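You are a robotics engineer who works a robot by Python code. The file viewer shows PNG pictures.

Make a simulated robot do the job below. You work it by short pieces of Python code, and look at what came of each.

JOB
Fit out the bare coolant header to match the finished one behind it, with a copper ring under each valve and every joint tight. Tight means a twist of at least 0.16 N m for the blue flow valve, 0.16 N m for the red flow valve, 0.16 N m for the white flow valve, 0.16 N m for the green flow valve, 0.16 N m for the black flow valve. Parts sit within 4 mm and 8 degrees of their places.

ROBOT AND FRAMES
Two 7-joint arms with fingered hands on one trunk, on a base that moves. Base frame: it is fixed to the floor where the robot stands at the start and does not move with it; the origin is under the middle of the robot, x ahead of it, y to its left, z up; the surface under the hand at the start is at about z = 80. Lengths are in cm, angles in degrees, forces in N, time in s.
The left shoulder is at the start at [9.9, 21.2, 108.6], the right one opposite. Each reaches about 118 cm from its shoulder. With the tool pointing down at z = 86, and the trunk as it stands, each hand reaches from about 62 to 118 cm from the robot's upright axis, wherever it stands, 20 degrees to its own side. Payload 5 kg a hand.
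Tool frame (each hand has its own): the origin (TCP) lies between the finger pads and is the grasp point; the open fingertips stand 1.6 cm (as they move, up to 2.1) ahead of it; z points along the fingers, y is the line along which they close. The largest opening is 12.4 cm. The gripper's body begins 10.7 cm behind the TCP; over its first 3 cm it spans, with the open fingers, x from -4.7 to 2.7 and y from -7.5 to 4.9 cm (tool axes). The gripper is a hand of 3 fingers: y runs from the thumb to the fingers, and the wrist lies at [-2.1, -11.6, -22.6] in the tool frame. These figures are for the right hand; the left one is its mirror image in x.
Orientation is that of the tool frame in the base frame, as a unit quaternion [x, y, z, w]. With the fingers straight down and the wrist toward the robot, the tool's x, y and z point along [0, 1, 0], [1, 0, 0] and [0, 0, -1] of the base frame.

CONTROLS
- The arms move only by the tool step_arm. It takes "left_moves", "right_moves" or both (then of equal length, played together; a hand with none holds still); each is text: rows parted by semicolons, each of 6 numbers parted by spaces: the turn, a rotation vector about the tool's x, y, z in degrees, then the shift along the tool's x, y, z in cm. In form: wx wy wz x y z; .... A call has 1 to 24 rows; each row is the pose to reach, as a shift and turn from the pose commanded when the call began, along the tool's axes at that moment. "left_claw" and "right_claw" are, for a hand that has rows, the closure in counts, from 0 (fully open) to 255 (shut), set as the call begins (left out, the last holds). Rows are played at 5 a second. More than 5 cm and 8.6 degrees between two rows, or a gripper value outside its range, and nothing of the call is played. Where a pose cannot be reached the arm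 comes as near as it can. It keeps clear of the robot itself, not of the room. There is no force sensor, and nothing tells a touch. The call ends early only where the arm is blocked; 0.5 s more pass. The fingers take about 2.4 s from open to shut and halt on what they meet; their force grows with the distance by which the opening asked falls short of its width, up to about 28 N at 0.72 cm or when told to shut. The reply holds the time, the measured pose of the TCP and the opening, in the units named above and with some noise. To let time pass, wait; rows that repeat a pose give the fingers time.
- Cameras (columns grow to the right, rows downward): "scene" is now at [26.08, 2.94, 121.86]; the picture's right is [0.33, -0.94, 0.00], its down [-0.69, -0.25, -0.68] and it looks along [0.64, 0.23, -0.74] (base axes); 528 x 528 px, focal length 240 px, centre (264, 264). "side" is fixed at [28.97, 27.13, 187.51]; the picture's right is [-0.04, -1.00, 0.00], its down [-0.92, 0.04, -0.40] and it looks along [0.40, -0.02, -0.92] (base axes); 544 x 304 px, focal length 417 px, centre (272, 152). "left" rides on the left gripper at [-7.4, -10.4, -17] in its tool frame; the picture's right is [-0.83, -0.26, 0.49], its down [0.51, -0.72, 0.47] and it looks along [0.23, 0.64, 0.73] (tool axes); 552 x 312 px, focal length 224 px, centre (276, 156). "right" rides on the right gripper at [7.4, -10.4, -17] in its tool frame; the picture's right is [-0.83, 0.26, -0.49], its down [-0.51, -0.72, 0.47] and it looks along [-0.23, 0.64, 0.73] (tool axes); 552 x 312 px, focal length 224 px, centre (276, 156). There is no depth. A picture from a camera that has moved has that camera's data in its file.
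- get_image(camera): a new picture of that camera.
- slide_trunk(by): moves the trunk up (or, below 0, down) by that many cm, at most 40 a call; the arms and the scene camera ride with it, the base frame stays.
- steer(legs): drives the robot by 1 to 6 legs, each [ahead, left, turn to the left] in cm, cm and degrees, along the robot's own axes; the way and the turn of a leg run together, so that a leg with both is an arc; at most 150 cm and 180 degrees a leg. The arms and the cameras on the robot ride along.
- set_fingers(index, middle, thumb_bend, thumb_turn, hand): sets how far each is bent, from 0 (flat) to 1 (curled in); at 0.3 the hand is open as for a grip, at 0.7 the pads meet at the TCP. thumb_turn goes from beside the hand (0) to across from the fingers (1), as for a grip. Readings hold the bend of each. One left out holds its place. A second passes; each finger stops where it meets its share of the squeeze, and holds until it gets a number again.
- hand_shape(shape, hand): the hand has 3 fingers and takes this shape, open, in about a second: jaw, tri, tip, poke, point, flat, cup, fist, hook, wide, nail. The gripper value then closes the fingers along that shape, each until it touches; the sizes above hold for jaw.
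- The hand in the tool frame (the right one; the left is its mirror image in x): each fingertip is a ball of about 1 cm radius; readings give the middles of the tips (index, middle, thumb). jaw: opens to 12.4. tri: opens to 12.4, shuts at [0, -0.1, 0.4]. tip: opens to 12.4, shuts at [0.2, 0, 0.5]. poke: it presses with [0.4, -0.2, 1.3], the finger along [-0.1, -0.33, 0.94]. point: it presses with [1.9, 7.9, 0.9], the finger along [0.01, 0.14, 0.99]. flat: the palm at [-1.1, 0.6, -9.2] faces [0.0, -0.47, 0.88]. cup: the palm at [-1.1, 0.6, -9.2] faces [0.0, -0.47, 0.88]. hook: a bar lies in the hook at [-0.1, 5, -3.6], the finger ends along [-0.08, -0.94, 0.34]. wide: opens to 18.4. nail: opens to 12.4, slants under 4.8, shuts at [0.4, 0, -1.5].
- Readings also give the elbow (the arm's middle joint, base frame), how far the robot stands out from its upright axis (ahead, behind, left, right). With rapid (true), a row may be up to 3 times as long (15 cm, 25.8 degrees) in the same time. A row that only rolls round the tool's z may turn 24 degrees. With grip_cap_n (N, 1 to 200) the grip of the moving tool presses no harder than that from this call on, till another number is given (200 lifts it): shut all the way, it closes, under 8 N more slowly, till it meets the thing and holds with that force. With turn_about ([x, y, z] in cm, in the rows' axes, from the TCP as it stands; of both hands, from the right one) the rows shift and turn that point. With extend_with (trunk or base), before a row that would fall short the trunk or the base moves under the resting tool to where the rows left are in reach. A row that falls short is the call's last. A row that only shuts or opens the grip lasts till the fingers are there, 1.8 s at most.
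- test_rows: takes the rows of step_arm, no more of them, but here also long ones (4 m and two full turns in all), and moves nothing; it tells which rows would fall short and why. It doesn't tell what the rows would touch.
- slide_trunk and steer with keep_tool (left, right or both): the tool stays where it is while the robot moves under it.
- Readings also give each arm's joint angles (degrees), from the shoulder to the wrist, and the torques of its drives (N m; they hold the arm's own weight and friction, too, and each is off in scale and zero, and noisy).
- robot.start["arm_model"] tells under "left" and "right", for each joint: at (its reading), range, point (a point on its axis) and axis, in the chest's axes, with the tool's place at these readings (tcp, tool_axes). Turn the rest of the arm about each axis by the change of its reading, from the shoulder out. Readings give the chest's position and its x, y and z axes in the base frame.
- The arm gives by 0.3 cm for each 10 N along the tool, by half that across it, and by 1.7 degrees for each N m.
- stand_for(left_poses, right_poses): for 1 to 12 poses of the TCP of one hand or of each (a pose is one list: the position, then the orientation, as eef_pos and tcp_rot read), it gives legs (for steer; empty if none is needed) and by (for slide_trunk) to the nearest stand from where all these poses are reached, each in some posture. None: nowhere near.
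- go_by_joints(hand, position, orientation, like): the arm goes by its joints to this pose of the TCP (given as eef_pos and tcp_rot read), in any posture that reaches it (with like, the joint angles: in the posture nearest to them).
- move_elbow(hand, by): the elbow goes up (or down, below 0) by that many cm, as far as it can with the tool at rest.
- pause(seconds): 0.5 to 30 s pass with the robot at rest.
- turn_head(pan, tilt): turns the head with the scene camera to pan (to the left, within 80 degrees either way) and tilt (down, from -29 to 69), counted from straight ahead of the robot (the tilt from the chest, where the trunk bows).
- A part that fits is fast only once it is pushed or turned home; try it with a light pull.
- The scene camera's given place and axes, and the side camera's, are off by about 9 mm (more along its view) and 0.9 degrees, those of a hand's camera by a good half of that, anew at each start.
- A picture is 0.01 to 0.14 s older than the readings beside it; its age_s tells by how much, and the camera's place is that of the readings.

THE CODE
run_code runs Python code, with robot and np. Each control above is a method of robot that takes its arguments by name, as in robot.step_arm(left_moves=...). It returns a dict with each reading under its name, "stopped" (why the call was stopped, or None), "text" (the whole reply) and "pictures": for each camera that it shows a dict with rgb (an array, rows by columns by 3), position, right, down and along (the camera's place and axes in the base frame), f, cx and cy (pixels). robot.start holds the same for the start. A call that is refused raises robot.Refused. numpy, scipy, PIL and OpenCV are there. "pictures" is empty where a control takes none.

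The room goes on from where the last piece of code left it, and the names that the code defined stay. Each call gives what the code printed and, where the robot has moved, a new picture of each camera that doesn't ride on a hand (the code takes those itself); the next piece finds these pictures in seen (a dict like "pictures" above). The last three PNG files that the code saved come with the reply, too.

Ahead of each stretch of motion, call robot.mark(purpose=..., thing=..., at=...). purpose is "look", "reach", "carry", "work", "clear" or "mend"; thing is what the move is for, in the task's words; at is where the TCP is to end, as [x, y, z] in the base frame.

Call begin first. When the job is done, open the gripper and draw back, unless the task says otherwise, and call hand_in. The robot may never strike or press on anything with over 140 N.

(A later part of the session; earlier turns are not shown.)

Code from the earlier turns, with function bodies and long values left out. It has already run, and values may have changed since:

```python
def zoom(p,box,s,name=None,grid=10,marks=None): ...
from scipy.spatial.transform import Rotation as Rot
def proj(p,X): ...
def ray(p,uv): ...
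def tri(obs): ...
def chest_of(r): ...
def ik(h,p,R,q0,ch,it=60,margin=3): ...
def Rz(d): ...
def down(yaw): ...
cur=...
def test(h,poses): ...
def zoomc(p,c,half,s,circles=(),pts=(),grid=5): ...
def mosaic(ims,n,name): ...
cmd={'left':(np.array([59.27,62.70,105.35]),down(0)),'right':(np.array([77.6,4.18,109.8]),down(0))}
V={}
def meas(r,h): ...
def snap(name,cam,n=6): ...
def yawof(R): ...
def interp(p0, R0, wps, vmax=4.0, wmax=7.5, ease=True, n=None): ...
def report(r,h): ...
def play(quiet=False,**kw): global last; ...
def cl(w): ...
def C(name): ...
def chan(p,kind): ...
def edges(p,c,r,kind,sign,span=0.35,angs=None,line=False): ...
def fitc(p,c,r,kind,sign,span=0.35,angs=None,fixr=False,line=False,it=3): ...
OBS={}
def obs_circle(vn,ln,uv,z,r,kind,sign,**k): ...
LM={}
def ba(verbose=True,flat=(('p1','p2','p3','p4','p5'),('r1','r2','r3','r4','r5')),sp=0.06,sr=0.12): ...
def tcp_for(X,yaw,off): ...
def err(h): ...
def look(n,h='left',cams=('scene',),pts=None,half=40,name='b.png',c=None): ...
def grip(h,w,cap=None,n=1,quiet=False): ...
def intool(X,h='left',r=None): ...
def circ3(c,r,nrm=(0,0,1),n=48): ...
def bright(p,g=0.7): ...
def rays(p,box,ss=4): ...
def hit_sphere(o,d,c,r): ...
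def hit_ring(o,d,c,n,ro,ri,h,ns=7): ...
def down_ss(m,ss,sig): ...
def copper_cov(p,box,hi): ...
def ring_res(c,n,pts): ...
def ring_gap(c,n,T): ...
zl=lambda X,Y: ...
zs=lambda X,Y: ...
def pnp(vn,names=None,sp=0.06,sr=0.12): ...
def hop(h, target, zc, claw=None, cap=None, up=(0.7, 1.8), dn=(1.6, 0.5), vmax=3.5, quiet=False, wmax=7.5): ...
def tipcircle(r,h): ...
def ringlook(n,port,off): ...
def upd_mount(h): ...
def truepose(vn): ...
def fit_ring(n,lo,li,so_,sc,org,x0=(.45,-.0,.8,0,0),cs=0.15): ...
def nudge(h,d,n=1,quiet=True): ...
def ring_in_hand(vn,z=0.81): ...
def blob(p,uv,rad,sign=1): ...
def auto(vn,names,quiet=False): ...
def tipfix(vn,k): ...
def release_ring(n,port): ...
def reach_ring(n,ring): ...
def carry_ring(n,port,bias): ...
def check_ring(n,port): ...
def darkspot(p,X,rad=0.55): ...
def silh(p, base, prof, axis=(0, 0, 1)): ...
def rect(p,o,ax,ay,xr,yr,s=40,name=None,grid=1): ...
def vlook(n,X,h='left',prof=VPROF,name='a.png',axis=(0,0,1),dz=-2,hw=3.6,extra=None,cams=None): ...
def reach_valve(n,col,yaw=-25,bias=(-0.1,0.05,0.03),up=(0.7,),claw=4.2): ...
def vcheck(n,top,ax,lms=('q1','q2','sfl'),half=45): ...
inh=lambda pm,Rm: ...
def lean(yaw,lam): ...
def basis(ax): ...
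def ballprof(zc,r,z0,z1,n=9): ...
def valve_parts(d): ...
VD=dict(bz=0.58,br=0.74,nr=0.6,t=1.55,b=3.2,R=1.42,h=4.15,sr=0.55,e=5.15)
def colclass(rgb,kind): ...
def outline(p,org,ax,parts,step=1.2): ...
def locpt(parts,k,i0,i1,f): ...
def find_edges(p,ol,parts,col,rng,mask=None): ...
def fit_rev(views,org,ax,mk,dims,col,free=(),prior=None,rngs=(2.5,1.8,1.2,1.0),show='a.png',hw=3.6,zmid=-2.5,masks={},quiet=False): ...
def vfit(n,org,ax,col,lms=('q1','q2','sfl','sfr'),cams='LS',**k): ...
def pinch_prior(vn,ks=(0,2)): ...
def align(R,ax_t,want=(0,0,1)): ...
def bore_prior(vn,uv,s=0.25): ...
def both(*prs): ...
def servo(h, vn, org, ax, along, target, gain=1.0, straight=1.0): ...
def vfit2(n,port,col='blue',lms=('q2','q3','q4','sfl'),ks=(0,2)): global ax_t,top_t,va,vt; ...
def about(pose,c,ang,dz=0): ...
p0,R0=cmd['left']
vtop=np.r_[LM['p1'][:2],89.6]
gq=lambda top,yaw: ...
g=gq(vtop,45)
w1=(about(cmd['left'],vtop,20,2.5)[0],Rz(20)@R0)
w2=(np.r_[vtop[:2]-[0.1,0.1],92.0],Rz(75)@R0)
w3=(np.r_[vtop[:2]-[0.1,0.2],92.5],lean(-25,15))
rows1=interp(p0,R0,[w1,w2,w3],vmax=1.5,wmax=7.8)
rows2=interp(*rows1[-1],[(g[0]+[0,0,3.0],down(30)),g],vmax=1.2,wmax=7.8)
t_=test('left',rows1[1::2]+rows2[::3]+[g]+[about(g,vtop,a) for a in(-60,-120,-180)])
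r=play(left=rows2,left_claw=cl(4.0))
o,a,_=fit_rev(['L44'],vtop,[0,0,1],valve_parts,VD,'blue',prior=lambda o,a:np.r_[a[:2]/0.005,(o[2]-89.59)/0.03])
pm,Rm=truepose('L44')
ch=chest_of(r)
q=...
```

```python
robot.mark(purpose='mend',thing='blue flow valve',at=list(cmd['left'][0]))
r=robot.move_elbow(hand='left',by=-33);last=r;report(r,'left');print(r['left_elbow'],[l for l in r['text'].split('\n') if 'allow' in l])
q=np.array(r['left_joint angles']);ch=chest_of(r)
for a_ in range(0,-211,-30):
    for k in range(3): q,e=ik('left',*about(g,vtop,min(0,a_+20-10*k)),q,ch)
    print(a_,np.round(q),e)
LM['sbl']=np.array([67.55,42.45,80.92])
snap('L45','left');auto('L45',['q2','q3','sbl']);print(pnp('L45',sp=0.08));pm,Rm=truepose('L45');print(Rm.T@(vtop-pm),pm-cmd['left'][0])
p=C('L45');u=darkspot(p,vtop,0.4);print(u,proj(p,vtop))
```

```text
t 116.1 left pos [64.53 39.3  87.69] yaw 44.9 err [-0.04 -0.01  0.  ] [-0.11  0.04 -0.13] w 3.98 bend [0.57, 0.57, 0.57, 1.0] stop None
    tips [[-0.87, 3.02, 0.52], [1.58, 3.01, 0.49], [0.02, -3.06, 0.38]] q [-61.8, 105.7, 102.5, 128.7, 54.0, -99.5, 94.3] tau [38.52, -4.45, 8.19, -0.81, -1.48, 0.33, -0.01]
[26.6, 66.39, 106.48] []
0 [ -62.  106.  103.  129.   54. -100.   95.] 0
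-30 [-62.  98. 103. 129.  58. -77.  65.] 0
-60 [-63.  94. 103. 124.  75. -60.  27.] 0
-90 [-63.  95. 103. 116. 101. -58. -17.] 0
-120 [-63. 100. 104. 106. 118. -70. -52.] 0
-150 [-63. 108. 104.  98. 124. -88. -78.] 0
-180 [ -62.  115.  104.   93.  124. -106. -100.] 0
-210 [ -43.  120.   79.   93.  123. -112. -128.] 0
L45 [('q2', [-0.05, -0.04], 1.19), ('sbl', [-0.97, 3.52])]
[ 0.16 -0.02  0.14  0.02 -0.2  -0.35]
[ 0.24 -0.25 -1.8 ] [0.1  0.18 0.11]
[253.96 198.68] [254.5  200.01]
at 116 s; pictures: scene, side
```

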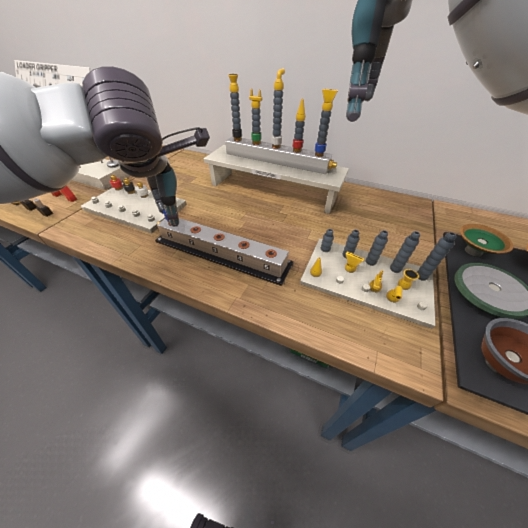

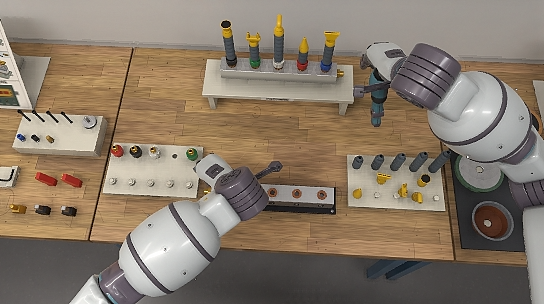

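```python
OBS.pop(('L45','sbl'));pnp('L45',sp=0.08)
def top_in_tool(vn,zt,guess):
    p=C(vn);pm,Rm=truepose(vn);u=darkspot(p,pm+Rm@np.r_[guess[:2],zt],0.45);d=Rm.T@ray(p,u);o=Rm.T@(p['position']-pm);return o+d*(zt-o[2])/d[2]
pm,Rm=truepose('L45');vtl=top_in_tool('L45',pm[2]-89.59,[0.2,-0.2]);print(vtl,pm-cmd['left'][0])
cc=cmd['left'][0]+cmd['left'][1]@vtl;print('centre in command frame',cc)
def spin(pose,c,ang,dz=0,step=16):
    n=int(np.ceil(abs(ang)/step+1));w=np.ones(n);w[0]=0.5;w[-1]=0.5;s=np.cumsum(w)/w.sum();return [about(pose,c,ang*f,dz*f) for f in s]
robot.mark(purpose='work',thing='blue flow valve',at=list(g[0]))
g0=(np.r_[cc[:2],cmd['left'][0][2]]-cmd['left'][1]@[0.27,-0.08,0],cmd['left'][1])
r=play(left=[g0]*3,left_claw=cl(1.8),grip_cap_n=8);print(tipcircle(r,'left'))
snap('L46','left')
try: r=play(left=spin(cmd['left'],cc,-180,-0.2))
except robot.Refused as e: print(e)
print(tipcircle(r,'left'))
snap('L47','left');snap('S47','scene')
mosaic([zoomc(bright(C(v)),(268,205),30,9,grid=10) for v in('L46','L47')]+[zoomc(bright(C('S47')),proj(C('S47'),vtop-[0,0,3]),18,15,grid=10)],3,'a.png')
```

```text
[ 0.2  -0.17 -1.92] [-0.02  0.23 -0.02]
centre in command frame [64.31 39.33 89.61]
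t 117.1 left pos [64.59 39.21 87.56] yaw 44.9 err [ 0.04  0.01 -0.13] [-0.11  0.04 -0.13] w 2.59 bend [0.63, 0.63, 0.61, 1.0] stop None
    tips [[-0.92, 2.05, 0.37], [1.6, 2.06, 0.52], [0.02, -2.31, 0.29]] q [-61.7, 105.8, 102.4, 128.9, 54.1, -99.6, 94.5] tau [39.46, -5.48, 9.76, -1.48, -2.05, 0.14, 0.24]
(array([0.35, 0.04]), np.float64(2.3748018048148767))
t 120.2 left pos [64.08 39.54 87.44] yaw -134.9 err [ 0.02  0.07 -0.05] [-0.3  -0.12  0.08] w 2.44 bend [0.65, 0.64, 0.62, 1.0] stop None
    tips [[-0.86, 1.79, 0.44], [1.61, 1.91, 0.41], [-0.02, -2.31, 0.32]] q [-43.9, 114.5, 79.4, 93.0, 129.4, -98.9, -105.8] tau [48.21, 5.21, 9.93, 0.55, 2.63, 0.83, -0.25]
(array([ 0.47, -0.07]), np.float64(2.2888547216023643))
at 120 s; pictures: scene, side, a.png
```

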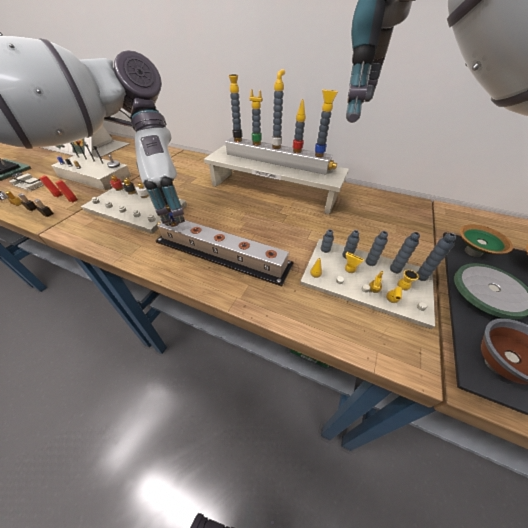

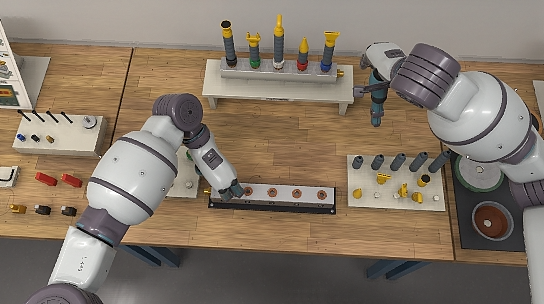

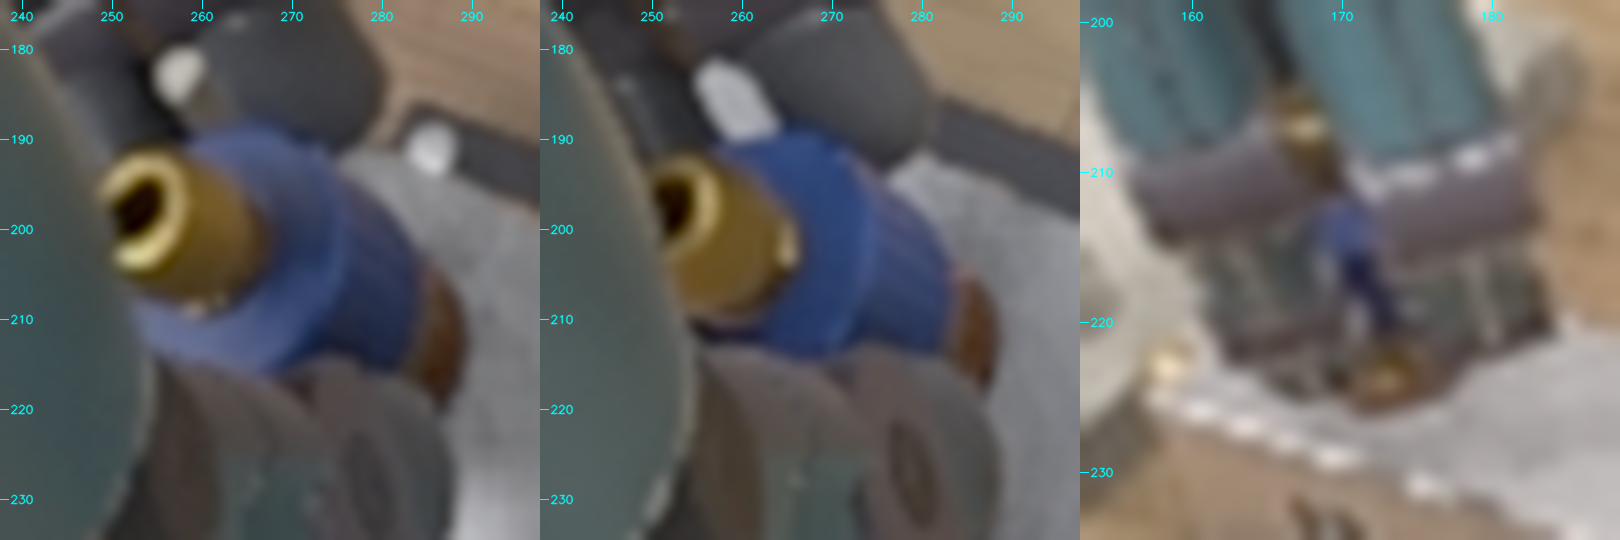

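```python
def swing_back(c,ang=180,w=3.7,dz=0):
    r=play(left=[cmd['left']]*2+spin(cmd['left'],c,ang,dz,step=20),left_claw=cl(w),grip_cap_n=20);return r
r=swing_back(cc)
snap('L48','left');snap('S48','scene')
X,e=tri([(C('L2'),blob(C('L2'),(306.7,167.6),4.5)),(C('L45'),blob(C('L45'),(286,192),5))]);print(X,e);LM['sbl']=np.r_[X[:2],80.95]
def height(vn,port,lms):
    auto(vn,lms,True);pnp(vn,sp=0.1);p=C(vn);u=darkspot(p,np.r_[LM[port][:2],89.4],0.5)
    zs=np.arange(88.5,90.2,0.005);pr=proj(p,np.c_[np.tile(LM[port][:2],(len(zs),1)),zs]);d=np.linalg.norm(pr-u,axis=1);k=np.argmin(d);return round(zs[k],3),round(d[k],2),u
for vn in('L44','L45','L46','L48'): print(vn,height(vn,'p1',['q2','q3','sbl']),[k[1] for k in OBS if k[0]==vn])
mosaic([zoomc(bright(C(v)),(270,205),30,9,grid=10) for v in('L45','L48')],2,'a.png')
```

```text
t 124.0 left pos [64.45 39.24 87.42] yaw 45.0 err [-0.1   0.04 -0.07] [-0.36  0.03 -0.03] w 3.67 bend [0.58, 0.59, 0.58, 1.0] stop None
    tips [[-0.96, 2.73, 0.46], [1.61, 2.79, 0.44], [0.03, -2.9, 0.3]] q [-34.0, 105.8, 72.5, 129.1, 58.2, -93.2, 98.7] tau [36.21, 5.39, 9.53, -2.49, -1.54, 0.08, 0.0]
[67.28 42.39 81.12] [array([1.8 , 0.04]), array([-0.21, -1.74])]
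L44 (np.float64(89.78), np.float64(0.04), array([253.49, 198.42])) ['q2', 'sbl']
L45 (np.float64(89.77), np.float64(0.21), array([253.96, 198.68])) ['q2', 'sbl']
L46 (np.float64(89.665), np.float64(0.61), array([252.62, 197.97])) ['q2', 'q3', 'sbl']
L48 (np.float64(89.715), np.float64(0.09), array([252.86, 196.67])) ['q2', 'q3', 'sbl']
at 124 s; pictures: scene, side, a.png
```

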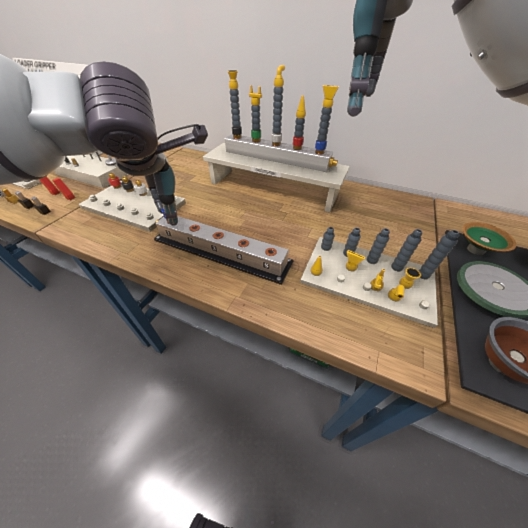

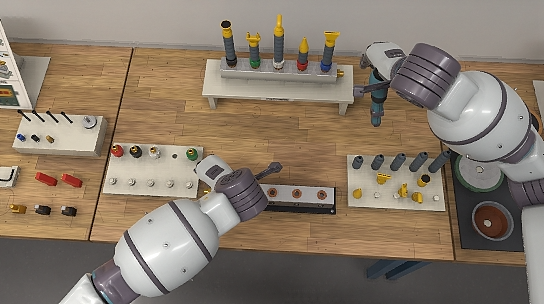

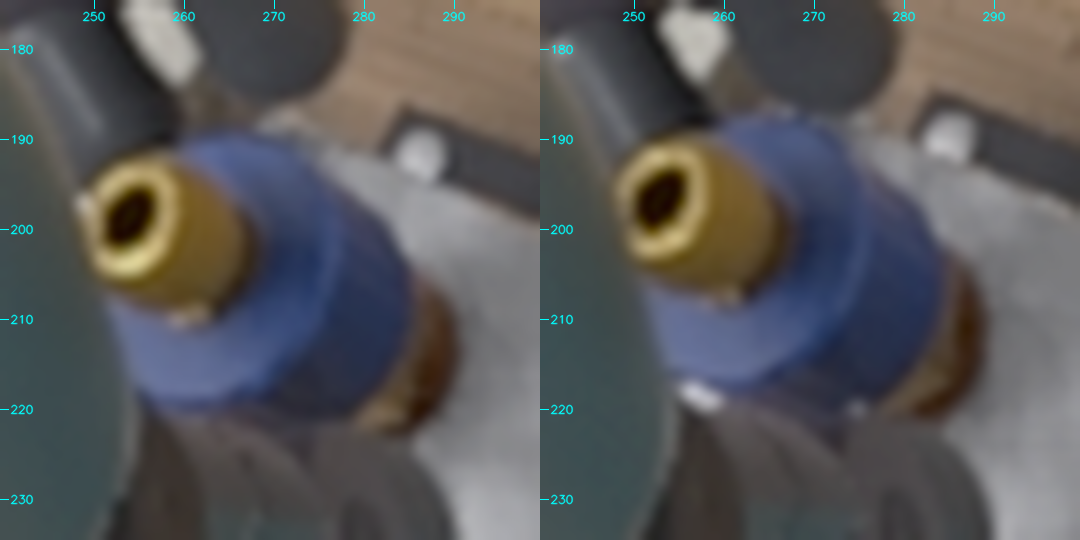

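```python
def stroke(c,ang=180,cap=8,dz=-0.2,w=1.7,pre=0.0,n=3):
    g0=(cmd['left'][0]+[0,0,pre],cmd['left'][1])
    r=play(left=[g0]*n+spin(g0,c,-ang,dz,step=18),left_claw=cl(w) if w>0 else 255,grip_cap_n=cap);print('   circle',tipcircle(r,'left'));return r
r=stroke(cc,180,cap=10,dz=-0.3)
snap('L49','left')
r=swing_back(cc,dz=0.3)
snap('L50','left');print(height('L50','p1',['q2','q3','sbl']))
mosaic([zoomc(bright(C(v)),(270,205),30,9,grid=10) for v in('L48','L49','L50')],3,'a.png')
```

```text
t 128.0 left pos [64.03 39.65 87.19] yaw -135.3 err [-0.03  0.18  0.  ] [-0.41 -0.08 -0.28] w 1.97 bend [0.65, 0.65, 0.62, 1.0] stop None
    tips [[-0.78, 1.72, 0.51], [1.59, 1.85, 0.55], [-0.32, -2.36, 0.35]] q [-36.9, 114.5, 72.9, 93.6, 131.9, -98.1, -106.6] tau [48.99, 5.47, 10.74, -2.21, 2.64, 0.06, -0.17]
   circle (array([ 0.51, -0.2 ]), np.float64(2.315326795557928))
t 132.1 left pos [64.36 39.27 87.31] yaw 45.1 err [-0.19  0.07 -0.18] [-0.3  -0.12  0.08] w 3.74 bend [0.58, 0.58, 0.57, 1.0] stop None
    tips [[-0.86, 2.84, 0.53], [1.59, 2.89, 0.47], [0.02, -3.07, 0.28]] q [-21.3, 107.1, 59.8, 129.3, 60.5, -90.6, 100.4] tau [37.39, 10.05, 8.66, -2.54, -1.37, -0.08, -0.13]
(np.float64(89.66), np.float64(0.49), array([252.33, 196.72]))
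at 132 s; pictures: scene, side, a.png
```

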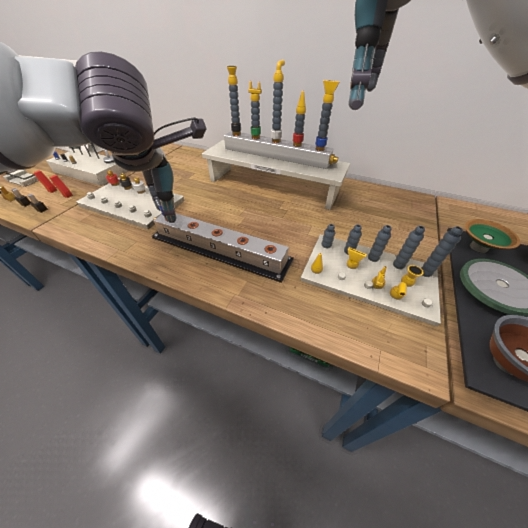

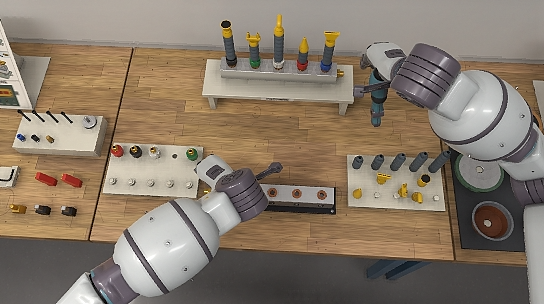

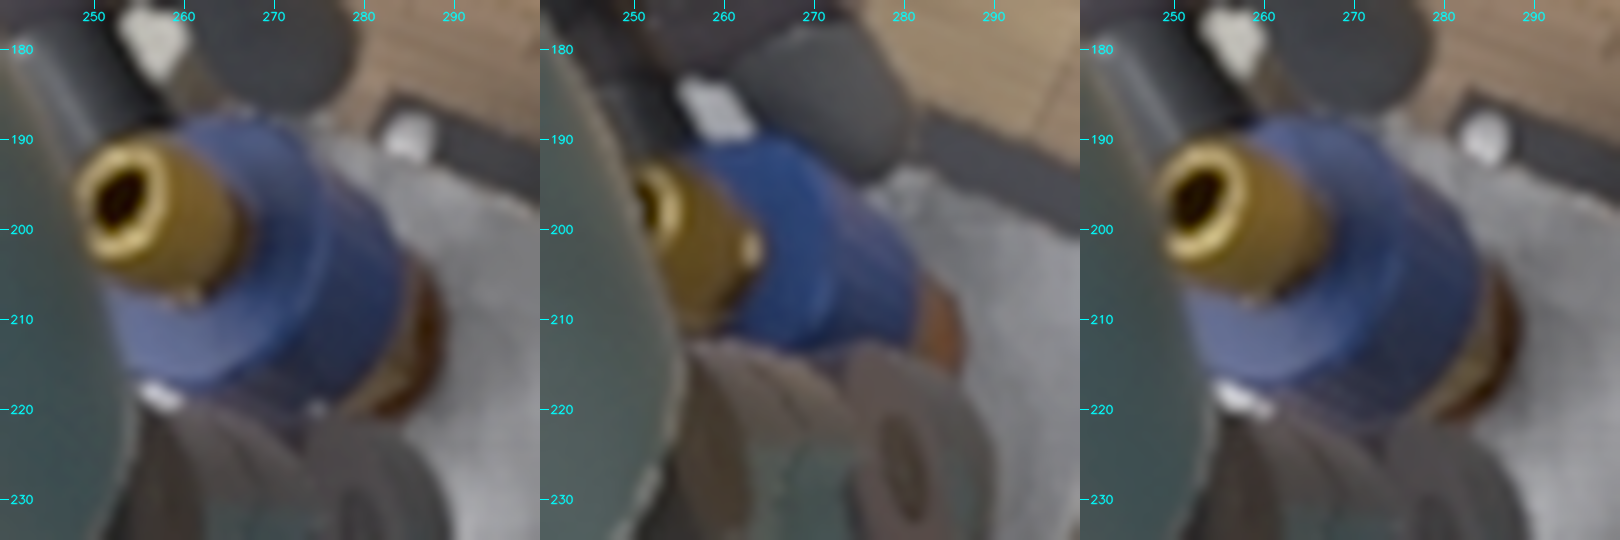

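```python
cur['left']=cmd['left'];c0=cmd['left']
print(test('left',[about(c0,cc,a) for a in (20,35,45,55,0,-60,-120,-180,-200,-215,-225,-235,-180,-90,0,45)]))
print(last['chest position'],last['left_elbow'],last['trunk travel left (down, up)'],last['right_eef_pos'],last['right_joint angles'])
```

```text
left hand would fall short: row 9, 10, 11, 12, 13 (row 9: joint 2, 7 at its end (1 is at the shoulder); short by 0.1 cm and 64.0 degrees; another posture of the arm reaches the last pose; with extend_with the robot looks for a place from which the rows are in reach)
left fingertips at the last pose, as now bent (base frame): [[65.4, 42.3, 86.9], [63.0, 42.3, 86.9], [64.6, 36.5, 87.1]]
[8.87, -0.02, 107.57] [25.84, 66.07, 113.71] [-25.2, 31.1] [77.54, 4.29, 109.83] [122.7, 15.7, -50.5, 98.3, 49.8, -115.2, 58.8]
at 132 s; pictures: scene, side
```

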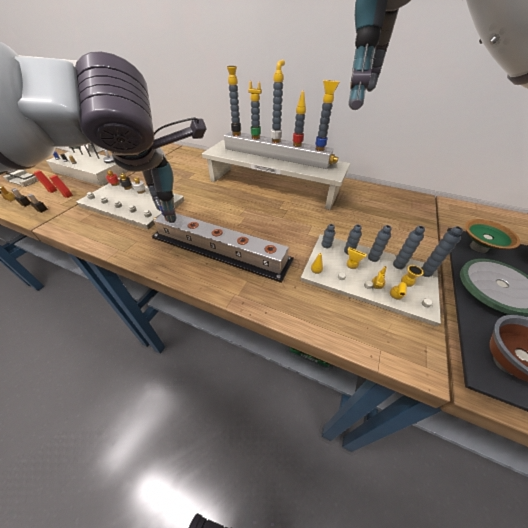

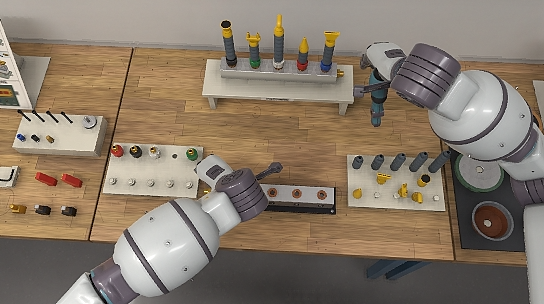

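```python
def rows_from(pose0,poses):
    p0,R0=pose0;out=[];prev=np.zeros(3)
    for p,R in poses:
        w=Rot.from_matrix(R0.T@R).as_rotvec(degrees=True);n=np.linalg.norm(w)
        if n>1e-6:
            w2=w*(n-360)/n
            if np.linalg.norm(w2-prev)<np.linalg.norm(w-prev): w=w2
        prev=w;s=R0.T@(np.array(p)-p0);out.append(' '.join('%.3f'%v for v in np.r_[w,s]))
    return '; '.join(out)
print(test('left',[about(c0,cc,a) for a in (20,35,45,55,0,-60,-120,-180,-200,-215,-225,-235,-180,-90,0,45)]))
```

```text
every row is in reach
left fingertips at the last pose, as now bent (base frame): [[65.4, 42.3, 86.9], [63.0, 42.3, 86.9], [64.6, 36.5, 87.1]]
at 132 s; pictures: scene, side
```

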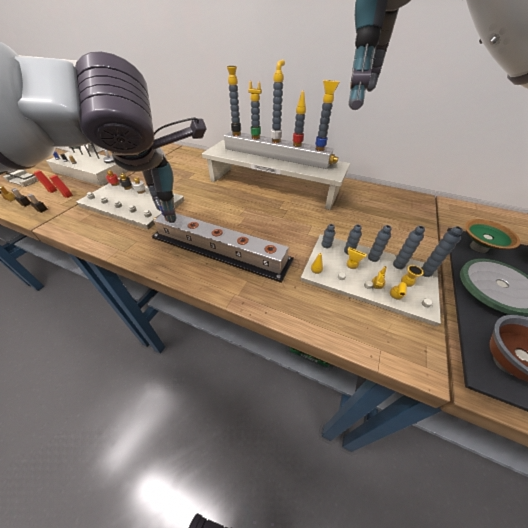

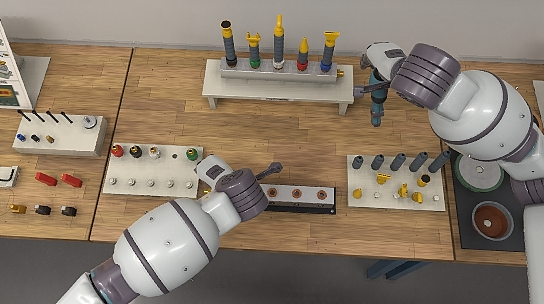

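```python
GOFF=np.array([0.3,-0.05,0.])
def vpose(c,yaw,z): return (np.r_[c[:2],z]-down(yaw)@GOFF,down(yaw))
def arc(c0,c1,y0,y1,z0,z1,step=19):
    n=int(np.ceil(abs(y1-y0)/step+1));w=np.ones(n);w[0]=0.5;w[-1]=0.5
    return [vpose(c0+(c1-c0)*f,y0+(y1-y0)*f,z0+(z1-z0)*f) for f in np.cumsum(w)/w.sum()]
ST=dict(cA=np.array([64.29,39.33]),cB=np.array([64.5,39.3]),yaw=45,z=87.5)
def turn(y1,cap=8,w=1.7,dz=None,step=19,n=3):
    y0=ST['yaw'];dz=(y1-y0)/360*0.125-0.06 if dz is None else dz
    rows=[vpose(ST['cA'],y0,ST['z'])]*n+arc(ST['cA'],ST['cB'],y0,y1,ST['z'],ST['z']+dz,step)
    r=play(left=rows,left_claw=cl(w) if w>0 else 255,grip_cap_n=cap,quiet=True);tc=tipcircle(r,'left')
    print('turn t %.1f'%r['t'],'err',err('left'),'dyaw %.1f'%((yawof(meas(r,'left')[1])-y1+180)%360-180),'circle',tc[0],'%.2f'%tc[1],'tips',r['left_fingertips'],'tau',r['left_joint torques'][3:],'q',r['left_joint angles'])
    ST['z']+=dz+0.06;ST['yaw']=y1;return tc
def back(y1,w=3.7):
    rows=[cmd['left']]*2+arc(ST['cB'],ST['cA'],ST['yaw'],y1,cmd['left'][0][2],ST['z'],22);ST['yaw']=y1
    r=play(left=rows,left_claw=cl(w),grip_cap_n=20,quiet=True);print('back t %.1f'%r['t'],'err',err('left'),'tau',r['left_joint torques'][3:]);return r
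NV=[50]
def nxt(): NV[0]+=1;return NV[0]
def gauge(port,lms):
    n=nxt();vn='L%d'%n;snap(vn,'left');hh=height(vn,port,lms);pm,Rm=truepose(vn);print(vn,'height',hh[:2],'top in tool',top_in_tool(vn,pm[2]-hh[0],[0.3,-0.05]),[k[1] for k in OBS if k[0]==vn]);return vn
turn(-170);n=nxt();snap('L%d'%n,'left');e1='L%d'%n
back(90);v1=gauge('p1',['q2','q3','sfl','sbl'])
zoom(V[v1],(0,0,552,312),2,'b.png',grid=20,marks=[proj(C(v1),LM[l]) for l in LM]);
mosaic([zoomc(bright(C(v)),(270,205),30,9,grid=10) for v in(e1,v1)],2,'a.png')
```

```text
turn t 136.4 err [-0.05  0.15 -0.19] dyaw 0.1 circle [0.37 0.06] 2.23 tips [[-0.74, 1.99, 0.4], [1.45, 2.01, 0.38], [-0.16, -2.1, 0.3]] tau [-2.07, 2.25, -0.37, -0.21] q [-27.2, 123.2, 58.2, 93.2, 128.2, -107.2, -137.0]
back t 141.0 err [ 0.02  0.03 -0.01] tau [-4.68, -0.79, -1.46, 0.04]
L52 height (np.float64(89.59), np.float64(0.29)) top in tool [ 0.07 -0.1  -2.24] ['q2', 'sfl', 'sbl']
at 141 s; pictures: scene, side, b.png, a.png
```

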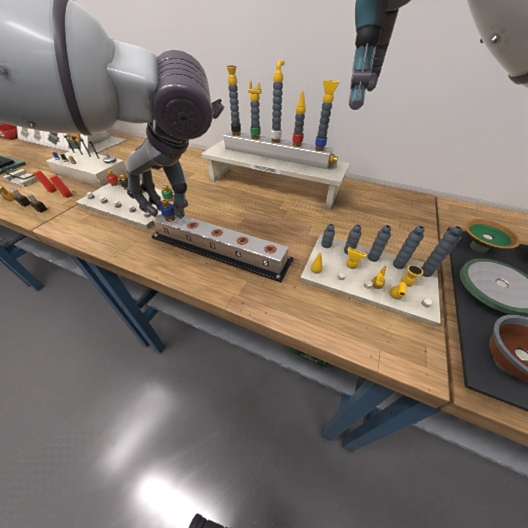

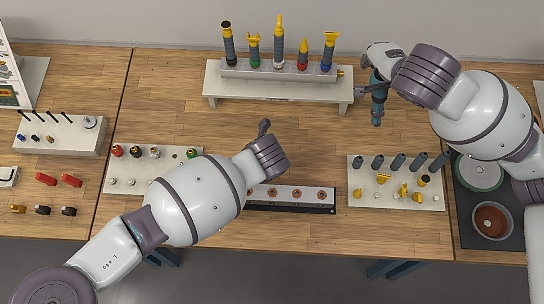

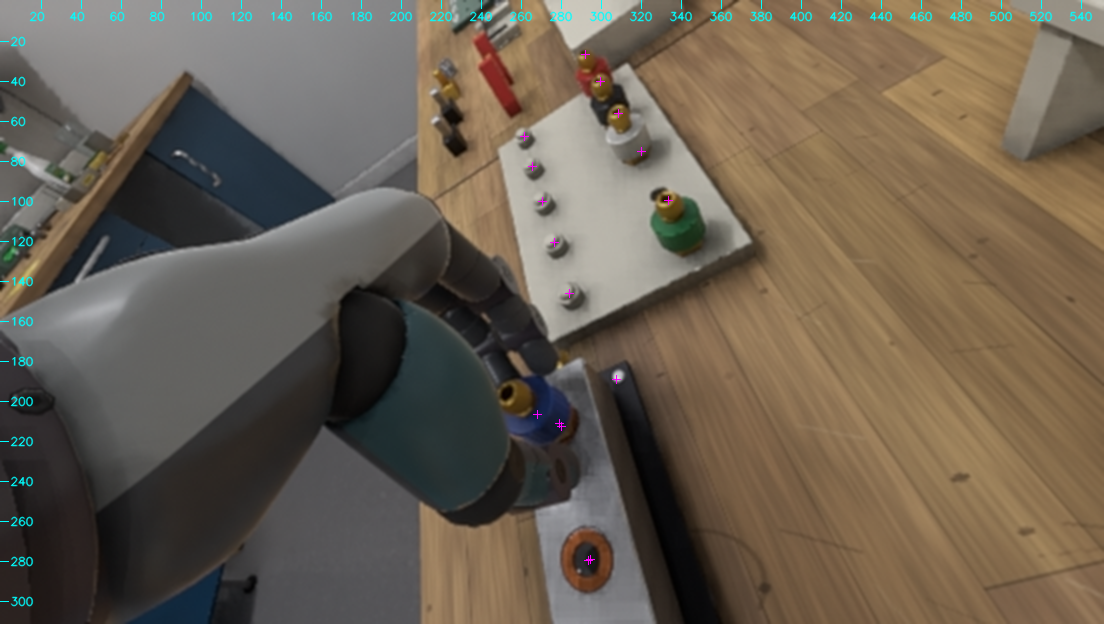

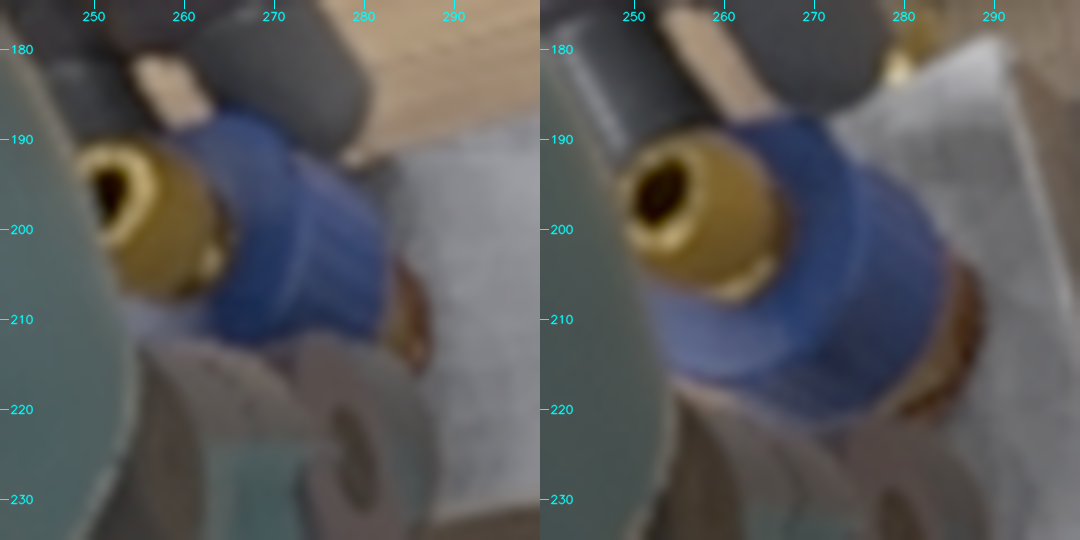

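```python
ST['cA']=np.array([64.45,39.3])
OBS.pop((v1,'sfl'),None)
ims=[]
for k in range(2):
    tc=turn(-170);back(90);v1=gauge('p1',['q2','q3','sbl']);ims.append(zoomc(bright(C(v1)),(270,205),30,9,grid=10))
sn='S%d'%NV[0];snap(sn,'scene');auto(sn,['q2','q3','q4','q5','sfr'],True);pnp(sn)
ims.append(zoomc(bright(C(sn)),proj(C(sn),vtop-[0,0,3]),15,18,grid=10));mosaic(ims,3,'a.png')
```

```text
turn t 145.2 err [-0.06  0.18 -0.11] dyaw -0.0 circle [0.49 0.08] 2.32 tips [[-0.91, 1.92, 0.55], [1.57, 2.13, 0.44], [-0.03, -2.18, 0.38]] tau [-2.79, 2.76, -0.03, -0.22] q [-22.9, 124.6, 52.0, 93.4, 130.1, -104.8, -139.1]
back t 150.2 err [-0.01 -0.13 -0.22] tau [-4.12, -0.7, -1.03, -0.04]
L53 height (np.float64(89.285), np.float64(1.1)) top in tool [ 0.22 -0.13 -2.29] ['q2', 'sbl']
turn t 155.1 err [-0.03  0.22 -0.09] dyaw 0.1 circle [ 0.52 -0.03] 2.31 tips [[-0.83, 1.85, 0.55], [1.53, 2.05, 0.54], [-0.1, -2.26, 0.37]] tau [-2.8, 2.61, -0.25, -0.33] q [-22.4, 125.2, 50.7, 93.4, 130.5, -104.2, -139.3]
back t 159.9 err [-0.07  0.08 -0.11] tau [-4.37, -0.95, -1.22, -0.04]
L54 height (np.float64(89.28), np.float64(1.3)) top in tool [ 0.16 -0.21 -2.3 ] ['q2', 'sbl']
at 160 s; pictures: scene, side, a.png
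```

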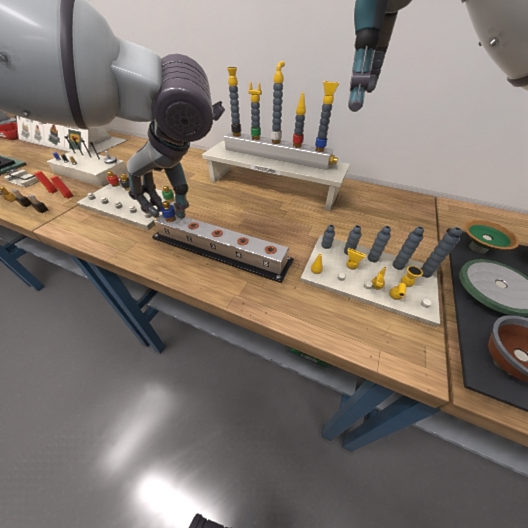

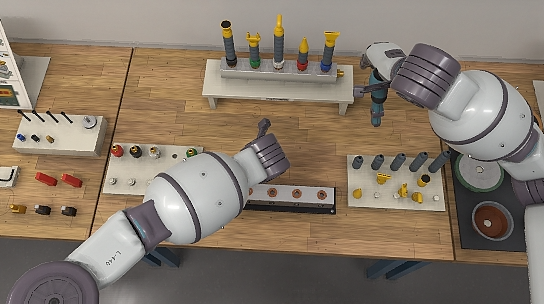

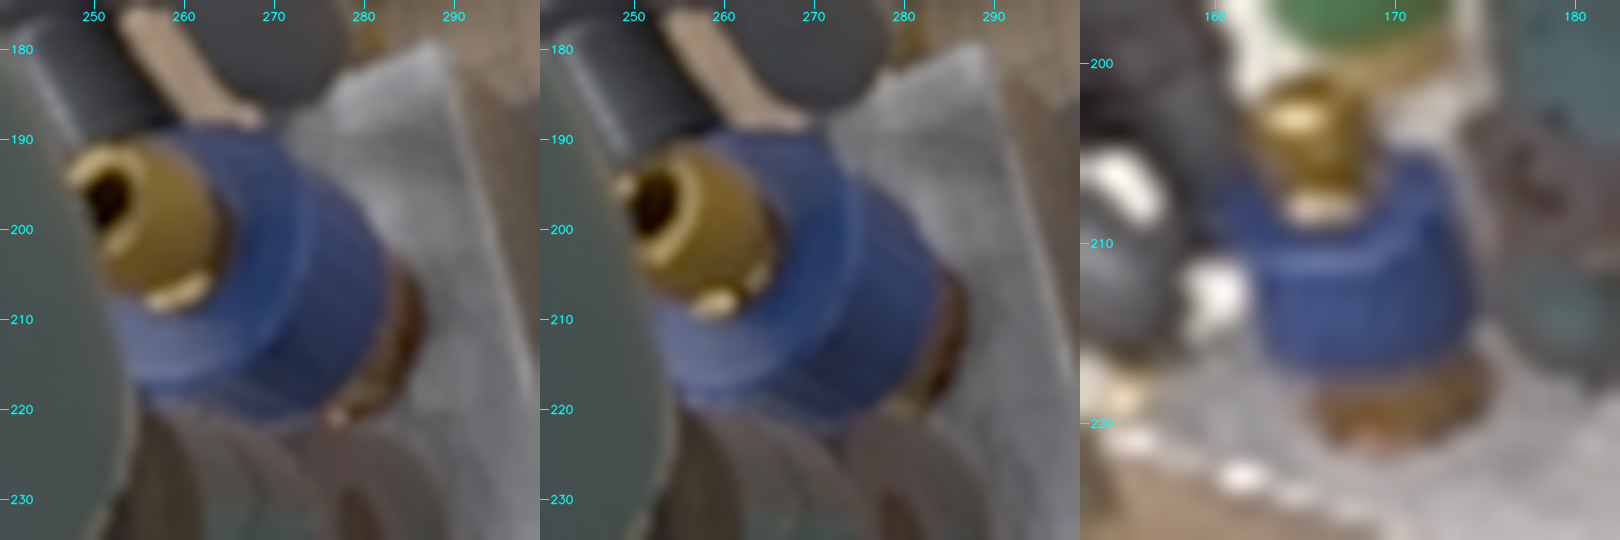

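```python
def sheight(sn,port,col,z0=89.4,lms=('q2','q3','q4','q5','sfr'),show=None):
    auto(sn,[l for l in lms],True);pnp(sn,sp=0.1)
    o,a,_=fit_rev([sn],np.r_[LM[port][:2],z0],[0,0,1],valve_parts,VD,col,prior=lambda o,a:np.r_[a[:2]/0.003,(o-LM[port])[:2]/0.01],show=show,quiet=True);return round(o[2],3)
print('S43',sheight('S43','p1','blue',89.6),'now',sheight(sn,'p1','blue',show='b.png'))
tc=turn(-170);n=nxt();snap('L%d'%n,'left');e1='L%d'%n;back(90)
n=nxt();sn='S%d'%n;snap(sn,'scene',12);snap('L%d'%n,'left');print('now',sheight(sn,'p1','blue'))
mosaic([zoomc(bright(C(v)),(270,205),30,9,grid=10) for v in(e1,'L%d'%n)]+[zoomc(bright(C(sn)),proj(C(sn),vtop-[0,0,3]),15,18,grid=10)],3,'a.png')
```

```text
S43 89.528 now 89.21
turn t 164.8 err [ 0.04  0.22 -0.08] dyaw -0.2 circle [0.47 0.01] 2.26 tips [[-0.88, 1.83, 0.47], [1.53, 2.01, 0.47], [-0.09, -2.18, 0.27]] tau [-2.43, 2.25, 0.37, -0.32] q [-22.6, 125.3, 50.5, 93.3, 130.3, -104.0, -139.7]
back t 169.8 err [-0.18  0.08 -0.06] tau [-3.87, -1.04, -1.21, 0.01]
now 89.08
at 170 s; pictures: scene, side, b.png, a.png
```

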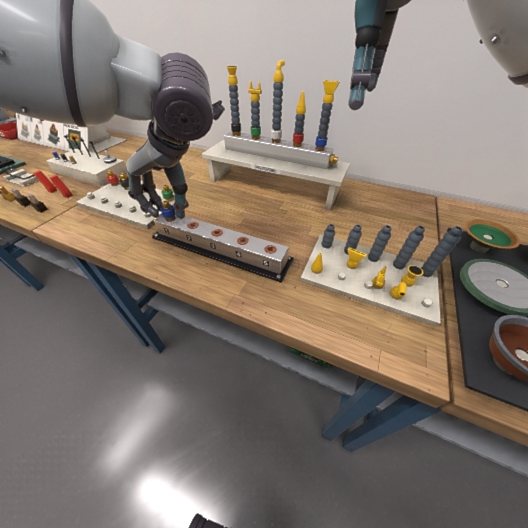

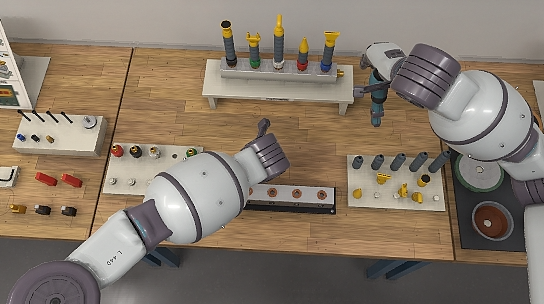

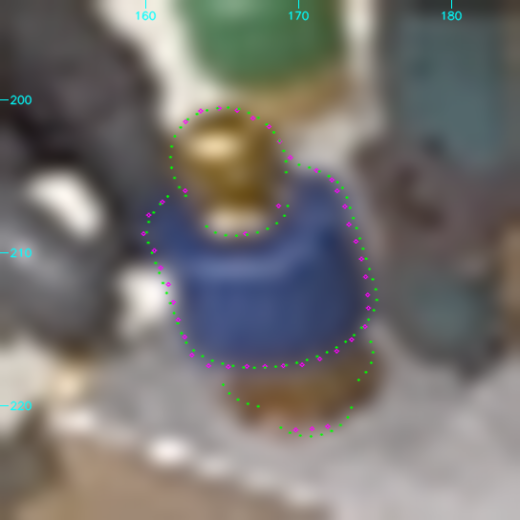

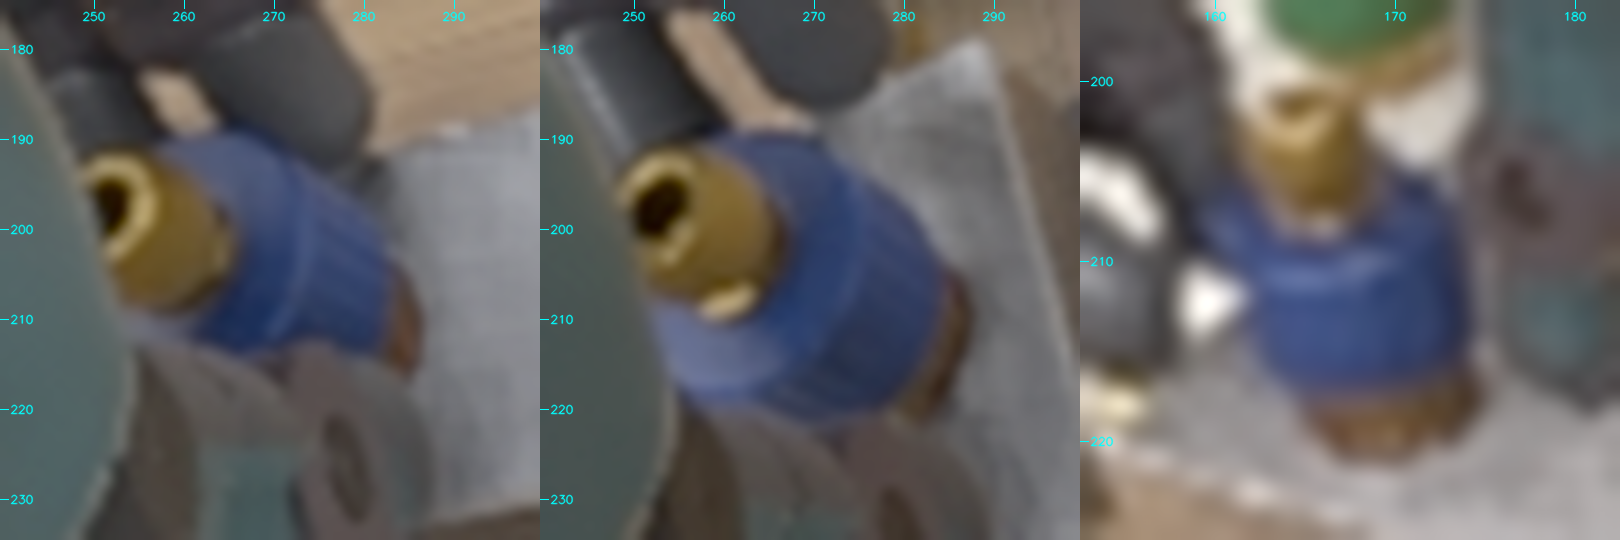

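```python
def seg(y1,cap=None,w=None,n=0,step=15,dz=0,cB=None):
    y0=ST['yaw'];f=lambda y:ST['cA']+(ST['cB']-ST['cA'])*(90-y)/260
    rows=[vpose(f(y0),y0,ST['z'])]*n+arc(f(y0),f(y1),y0,y1,ST['z'],ST['z']+dz,step)
    r=play(left=rows,left_claw=None if w is None else (cl(w) if w>0 else 255),grip_cap_n=cap,quiet=True);tc=tipcircle(r,'left');ST['yaw']=y1;ST['z']+=dz
    print('seg t %.1f'%r['t'],'yaw',y1,'err',err('left'),'dyaw %.1f'%((yawof(meas(r,'left')[1])-y1+180)%360-180),'circle',tc[0],'%.2f'%tc[1],'tips',r['left_fingertips'],'tau',r['left_joint torques'][4:])
    n=nxt();snap('L%d'%n,'left');return r,'L%d'%n
ST['cB']=np.array([64.45,39.2])
ims=[]
for y in (0,-85,-170):
    r,vn=seg(y,cap=9,w=1.7,n=3 if y==0 else 0,dz=-0.02);ims.append(zoomc(bright(C(vn)),(270,205),30,9,grid=10))
    if r['left_fingertips'][2][0]<-0.35: break
mosaic(ims,3,'a.png')
```

```text
seg t 172.9 yaw 0 err [-0.06 -0.01 -0.  ] dyaw 0.2 circle [ 0.63 -0.03] 2.32 tips [[-0.92, 1.69, 0.42], [1.61, 2.07, 0.43], [-0.37, -2.12, 0.34]] tau [-1.98, 0.8, -0.26]
at 173 s; pictures: scene, side, a.png
```

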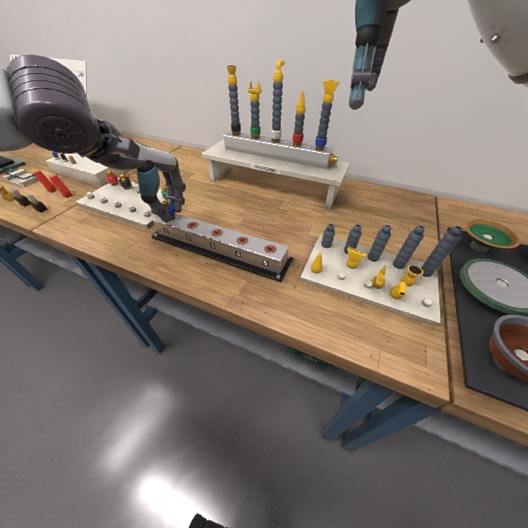

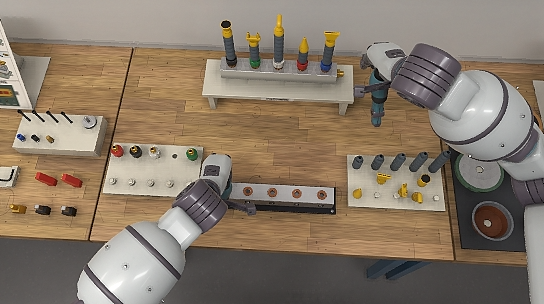

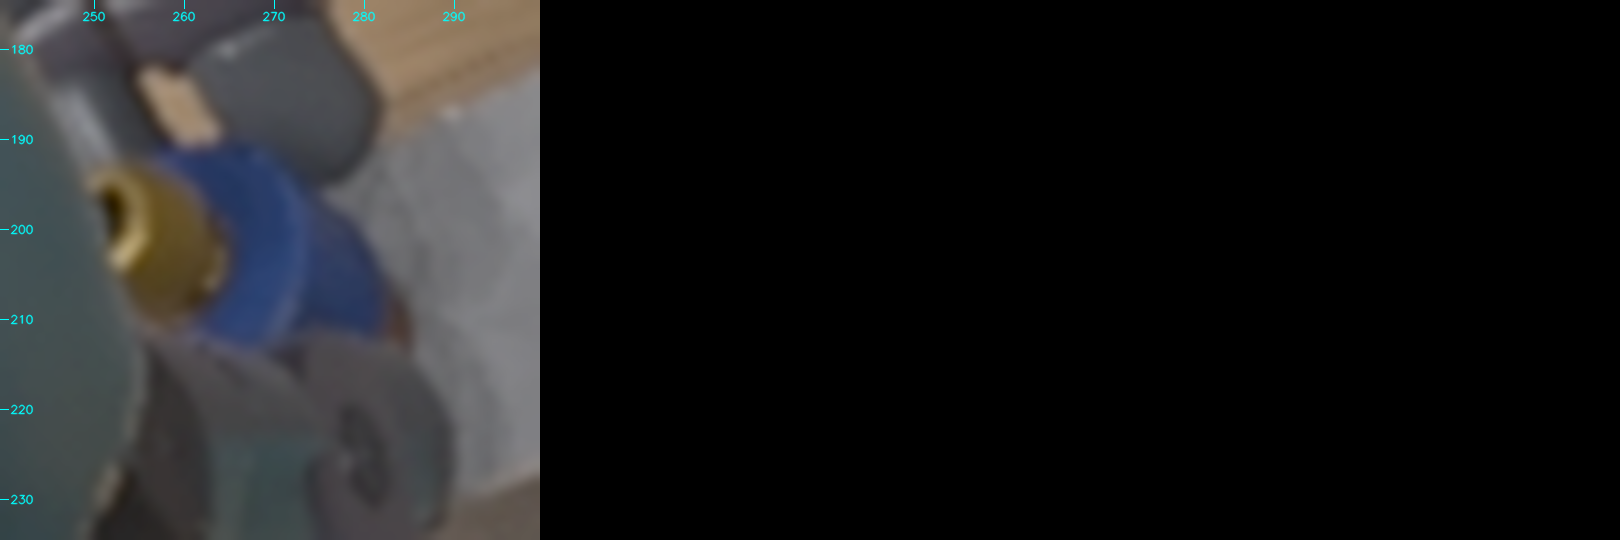

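```python
ST['cA']=ST['cA']+[0.0,0.15];ST['cB']=ST['cB']+[0.0,0.15]
ims=[];ims2=[]
for y in (-35,-65):
    r,vn=seg(y);sn='S%d'%NV[0];snap(sn,'scene',12);ims.append(zoomc(bright(C(vn)),(270,205),30,9,grid=10));ims2.append(zoomc(bright(C(sn)),proj(C(sn),vtop-[0,0,3.5]),15,18,grid=10))
mosaic(ims+ims2,2,'a.png')
```

```text
seg t 174.1 yaw -35 err [-0.01 -0.03 -0.08] dyaw 0.0 circle [ 0.34 -0.01] 2.30 tips [[-0.84, 1.96, 0.42], [1.63, 1.89, 0.46], [0.0, -2.28, 0.33]] tau [-0.52, 2.13, -0.33]
seg t 175.2 yaw -65 err [-0.09  0.18 -0.04] dyaw 0.2 circle [ 0.43 -0.05] 2.28 tips [[-0.7, 1.93, 0.51], [1.63, 1.89, 0.46], [0.0, -2.28, 0.33]] tau [1.03, 2.46, -0.38]
at 175 s; pictures: scene, side, a.png
```

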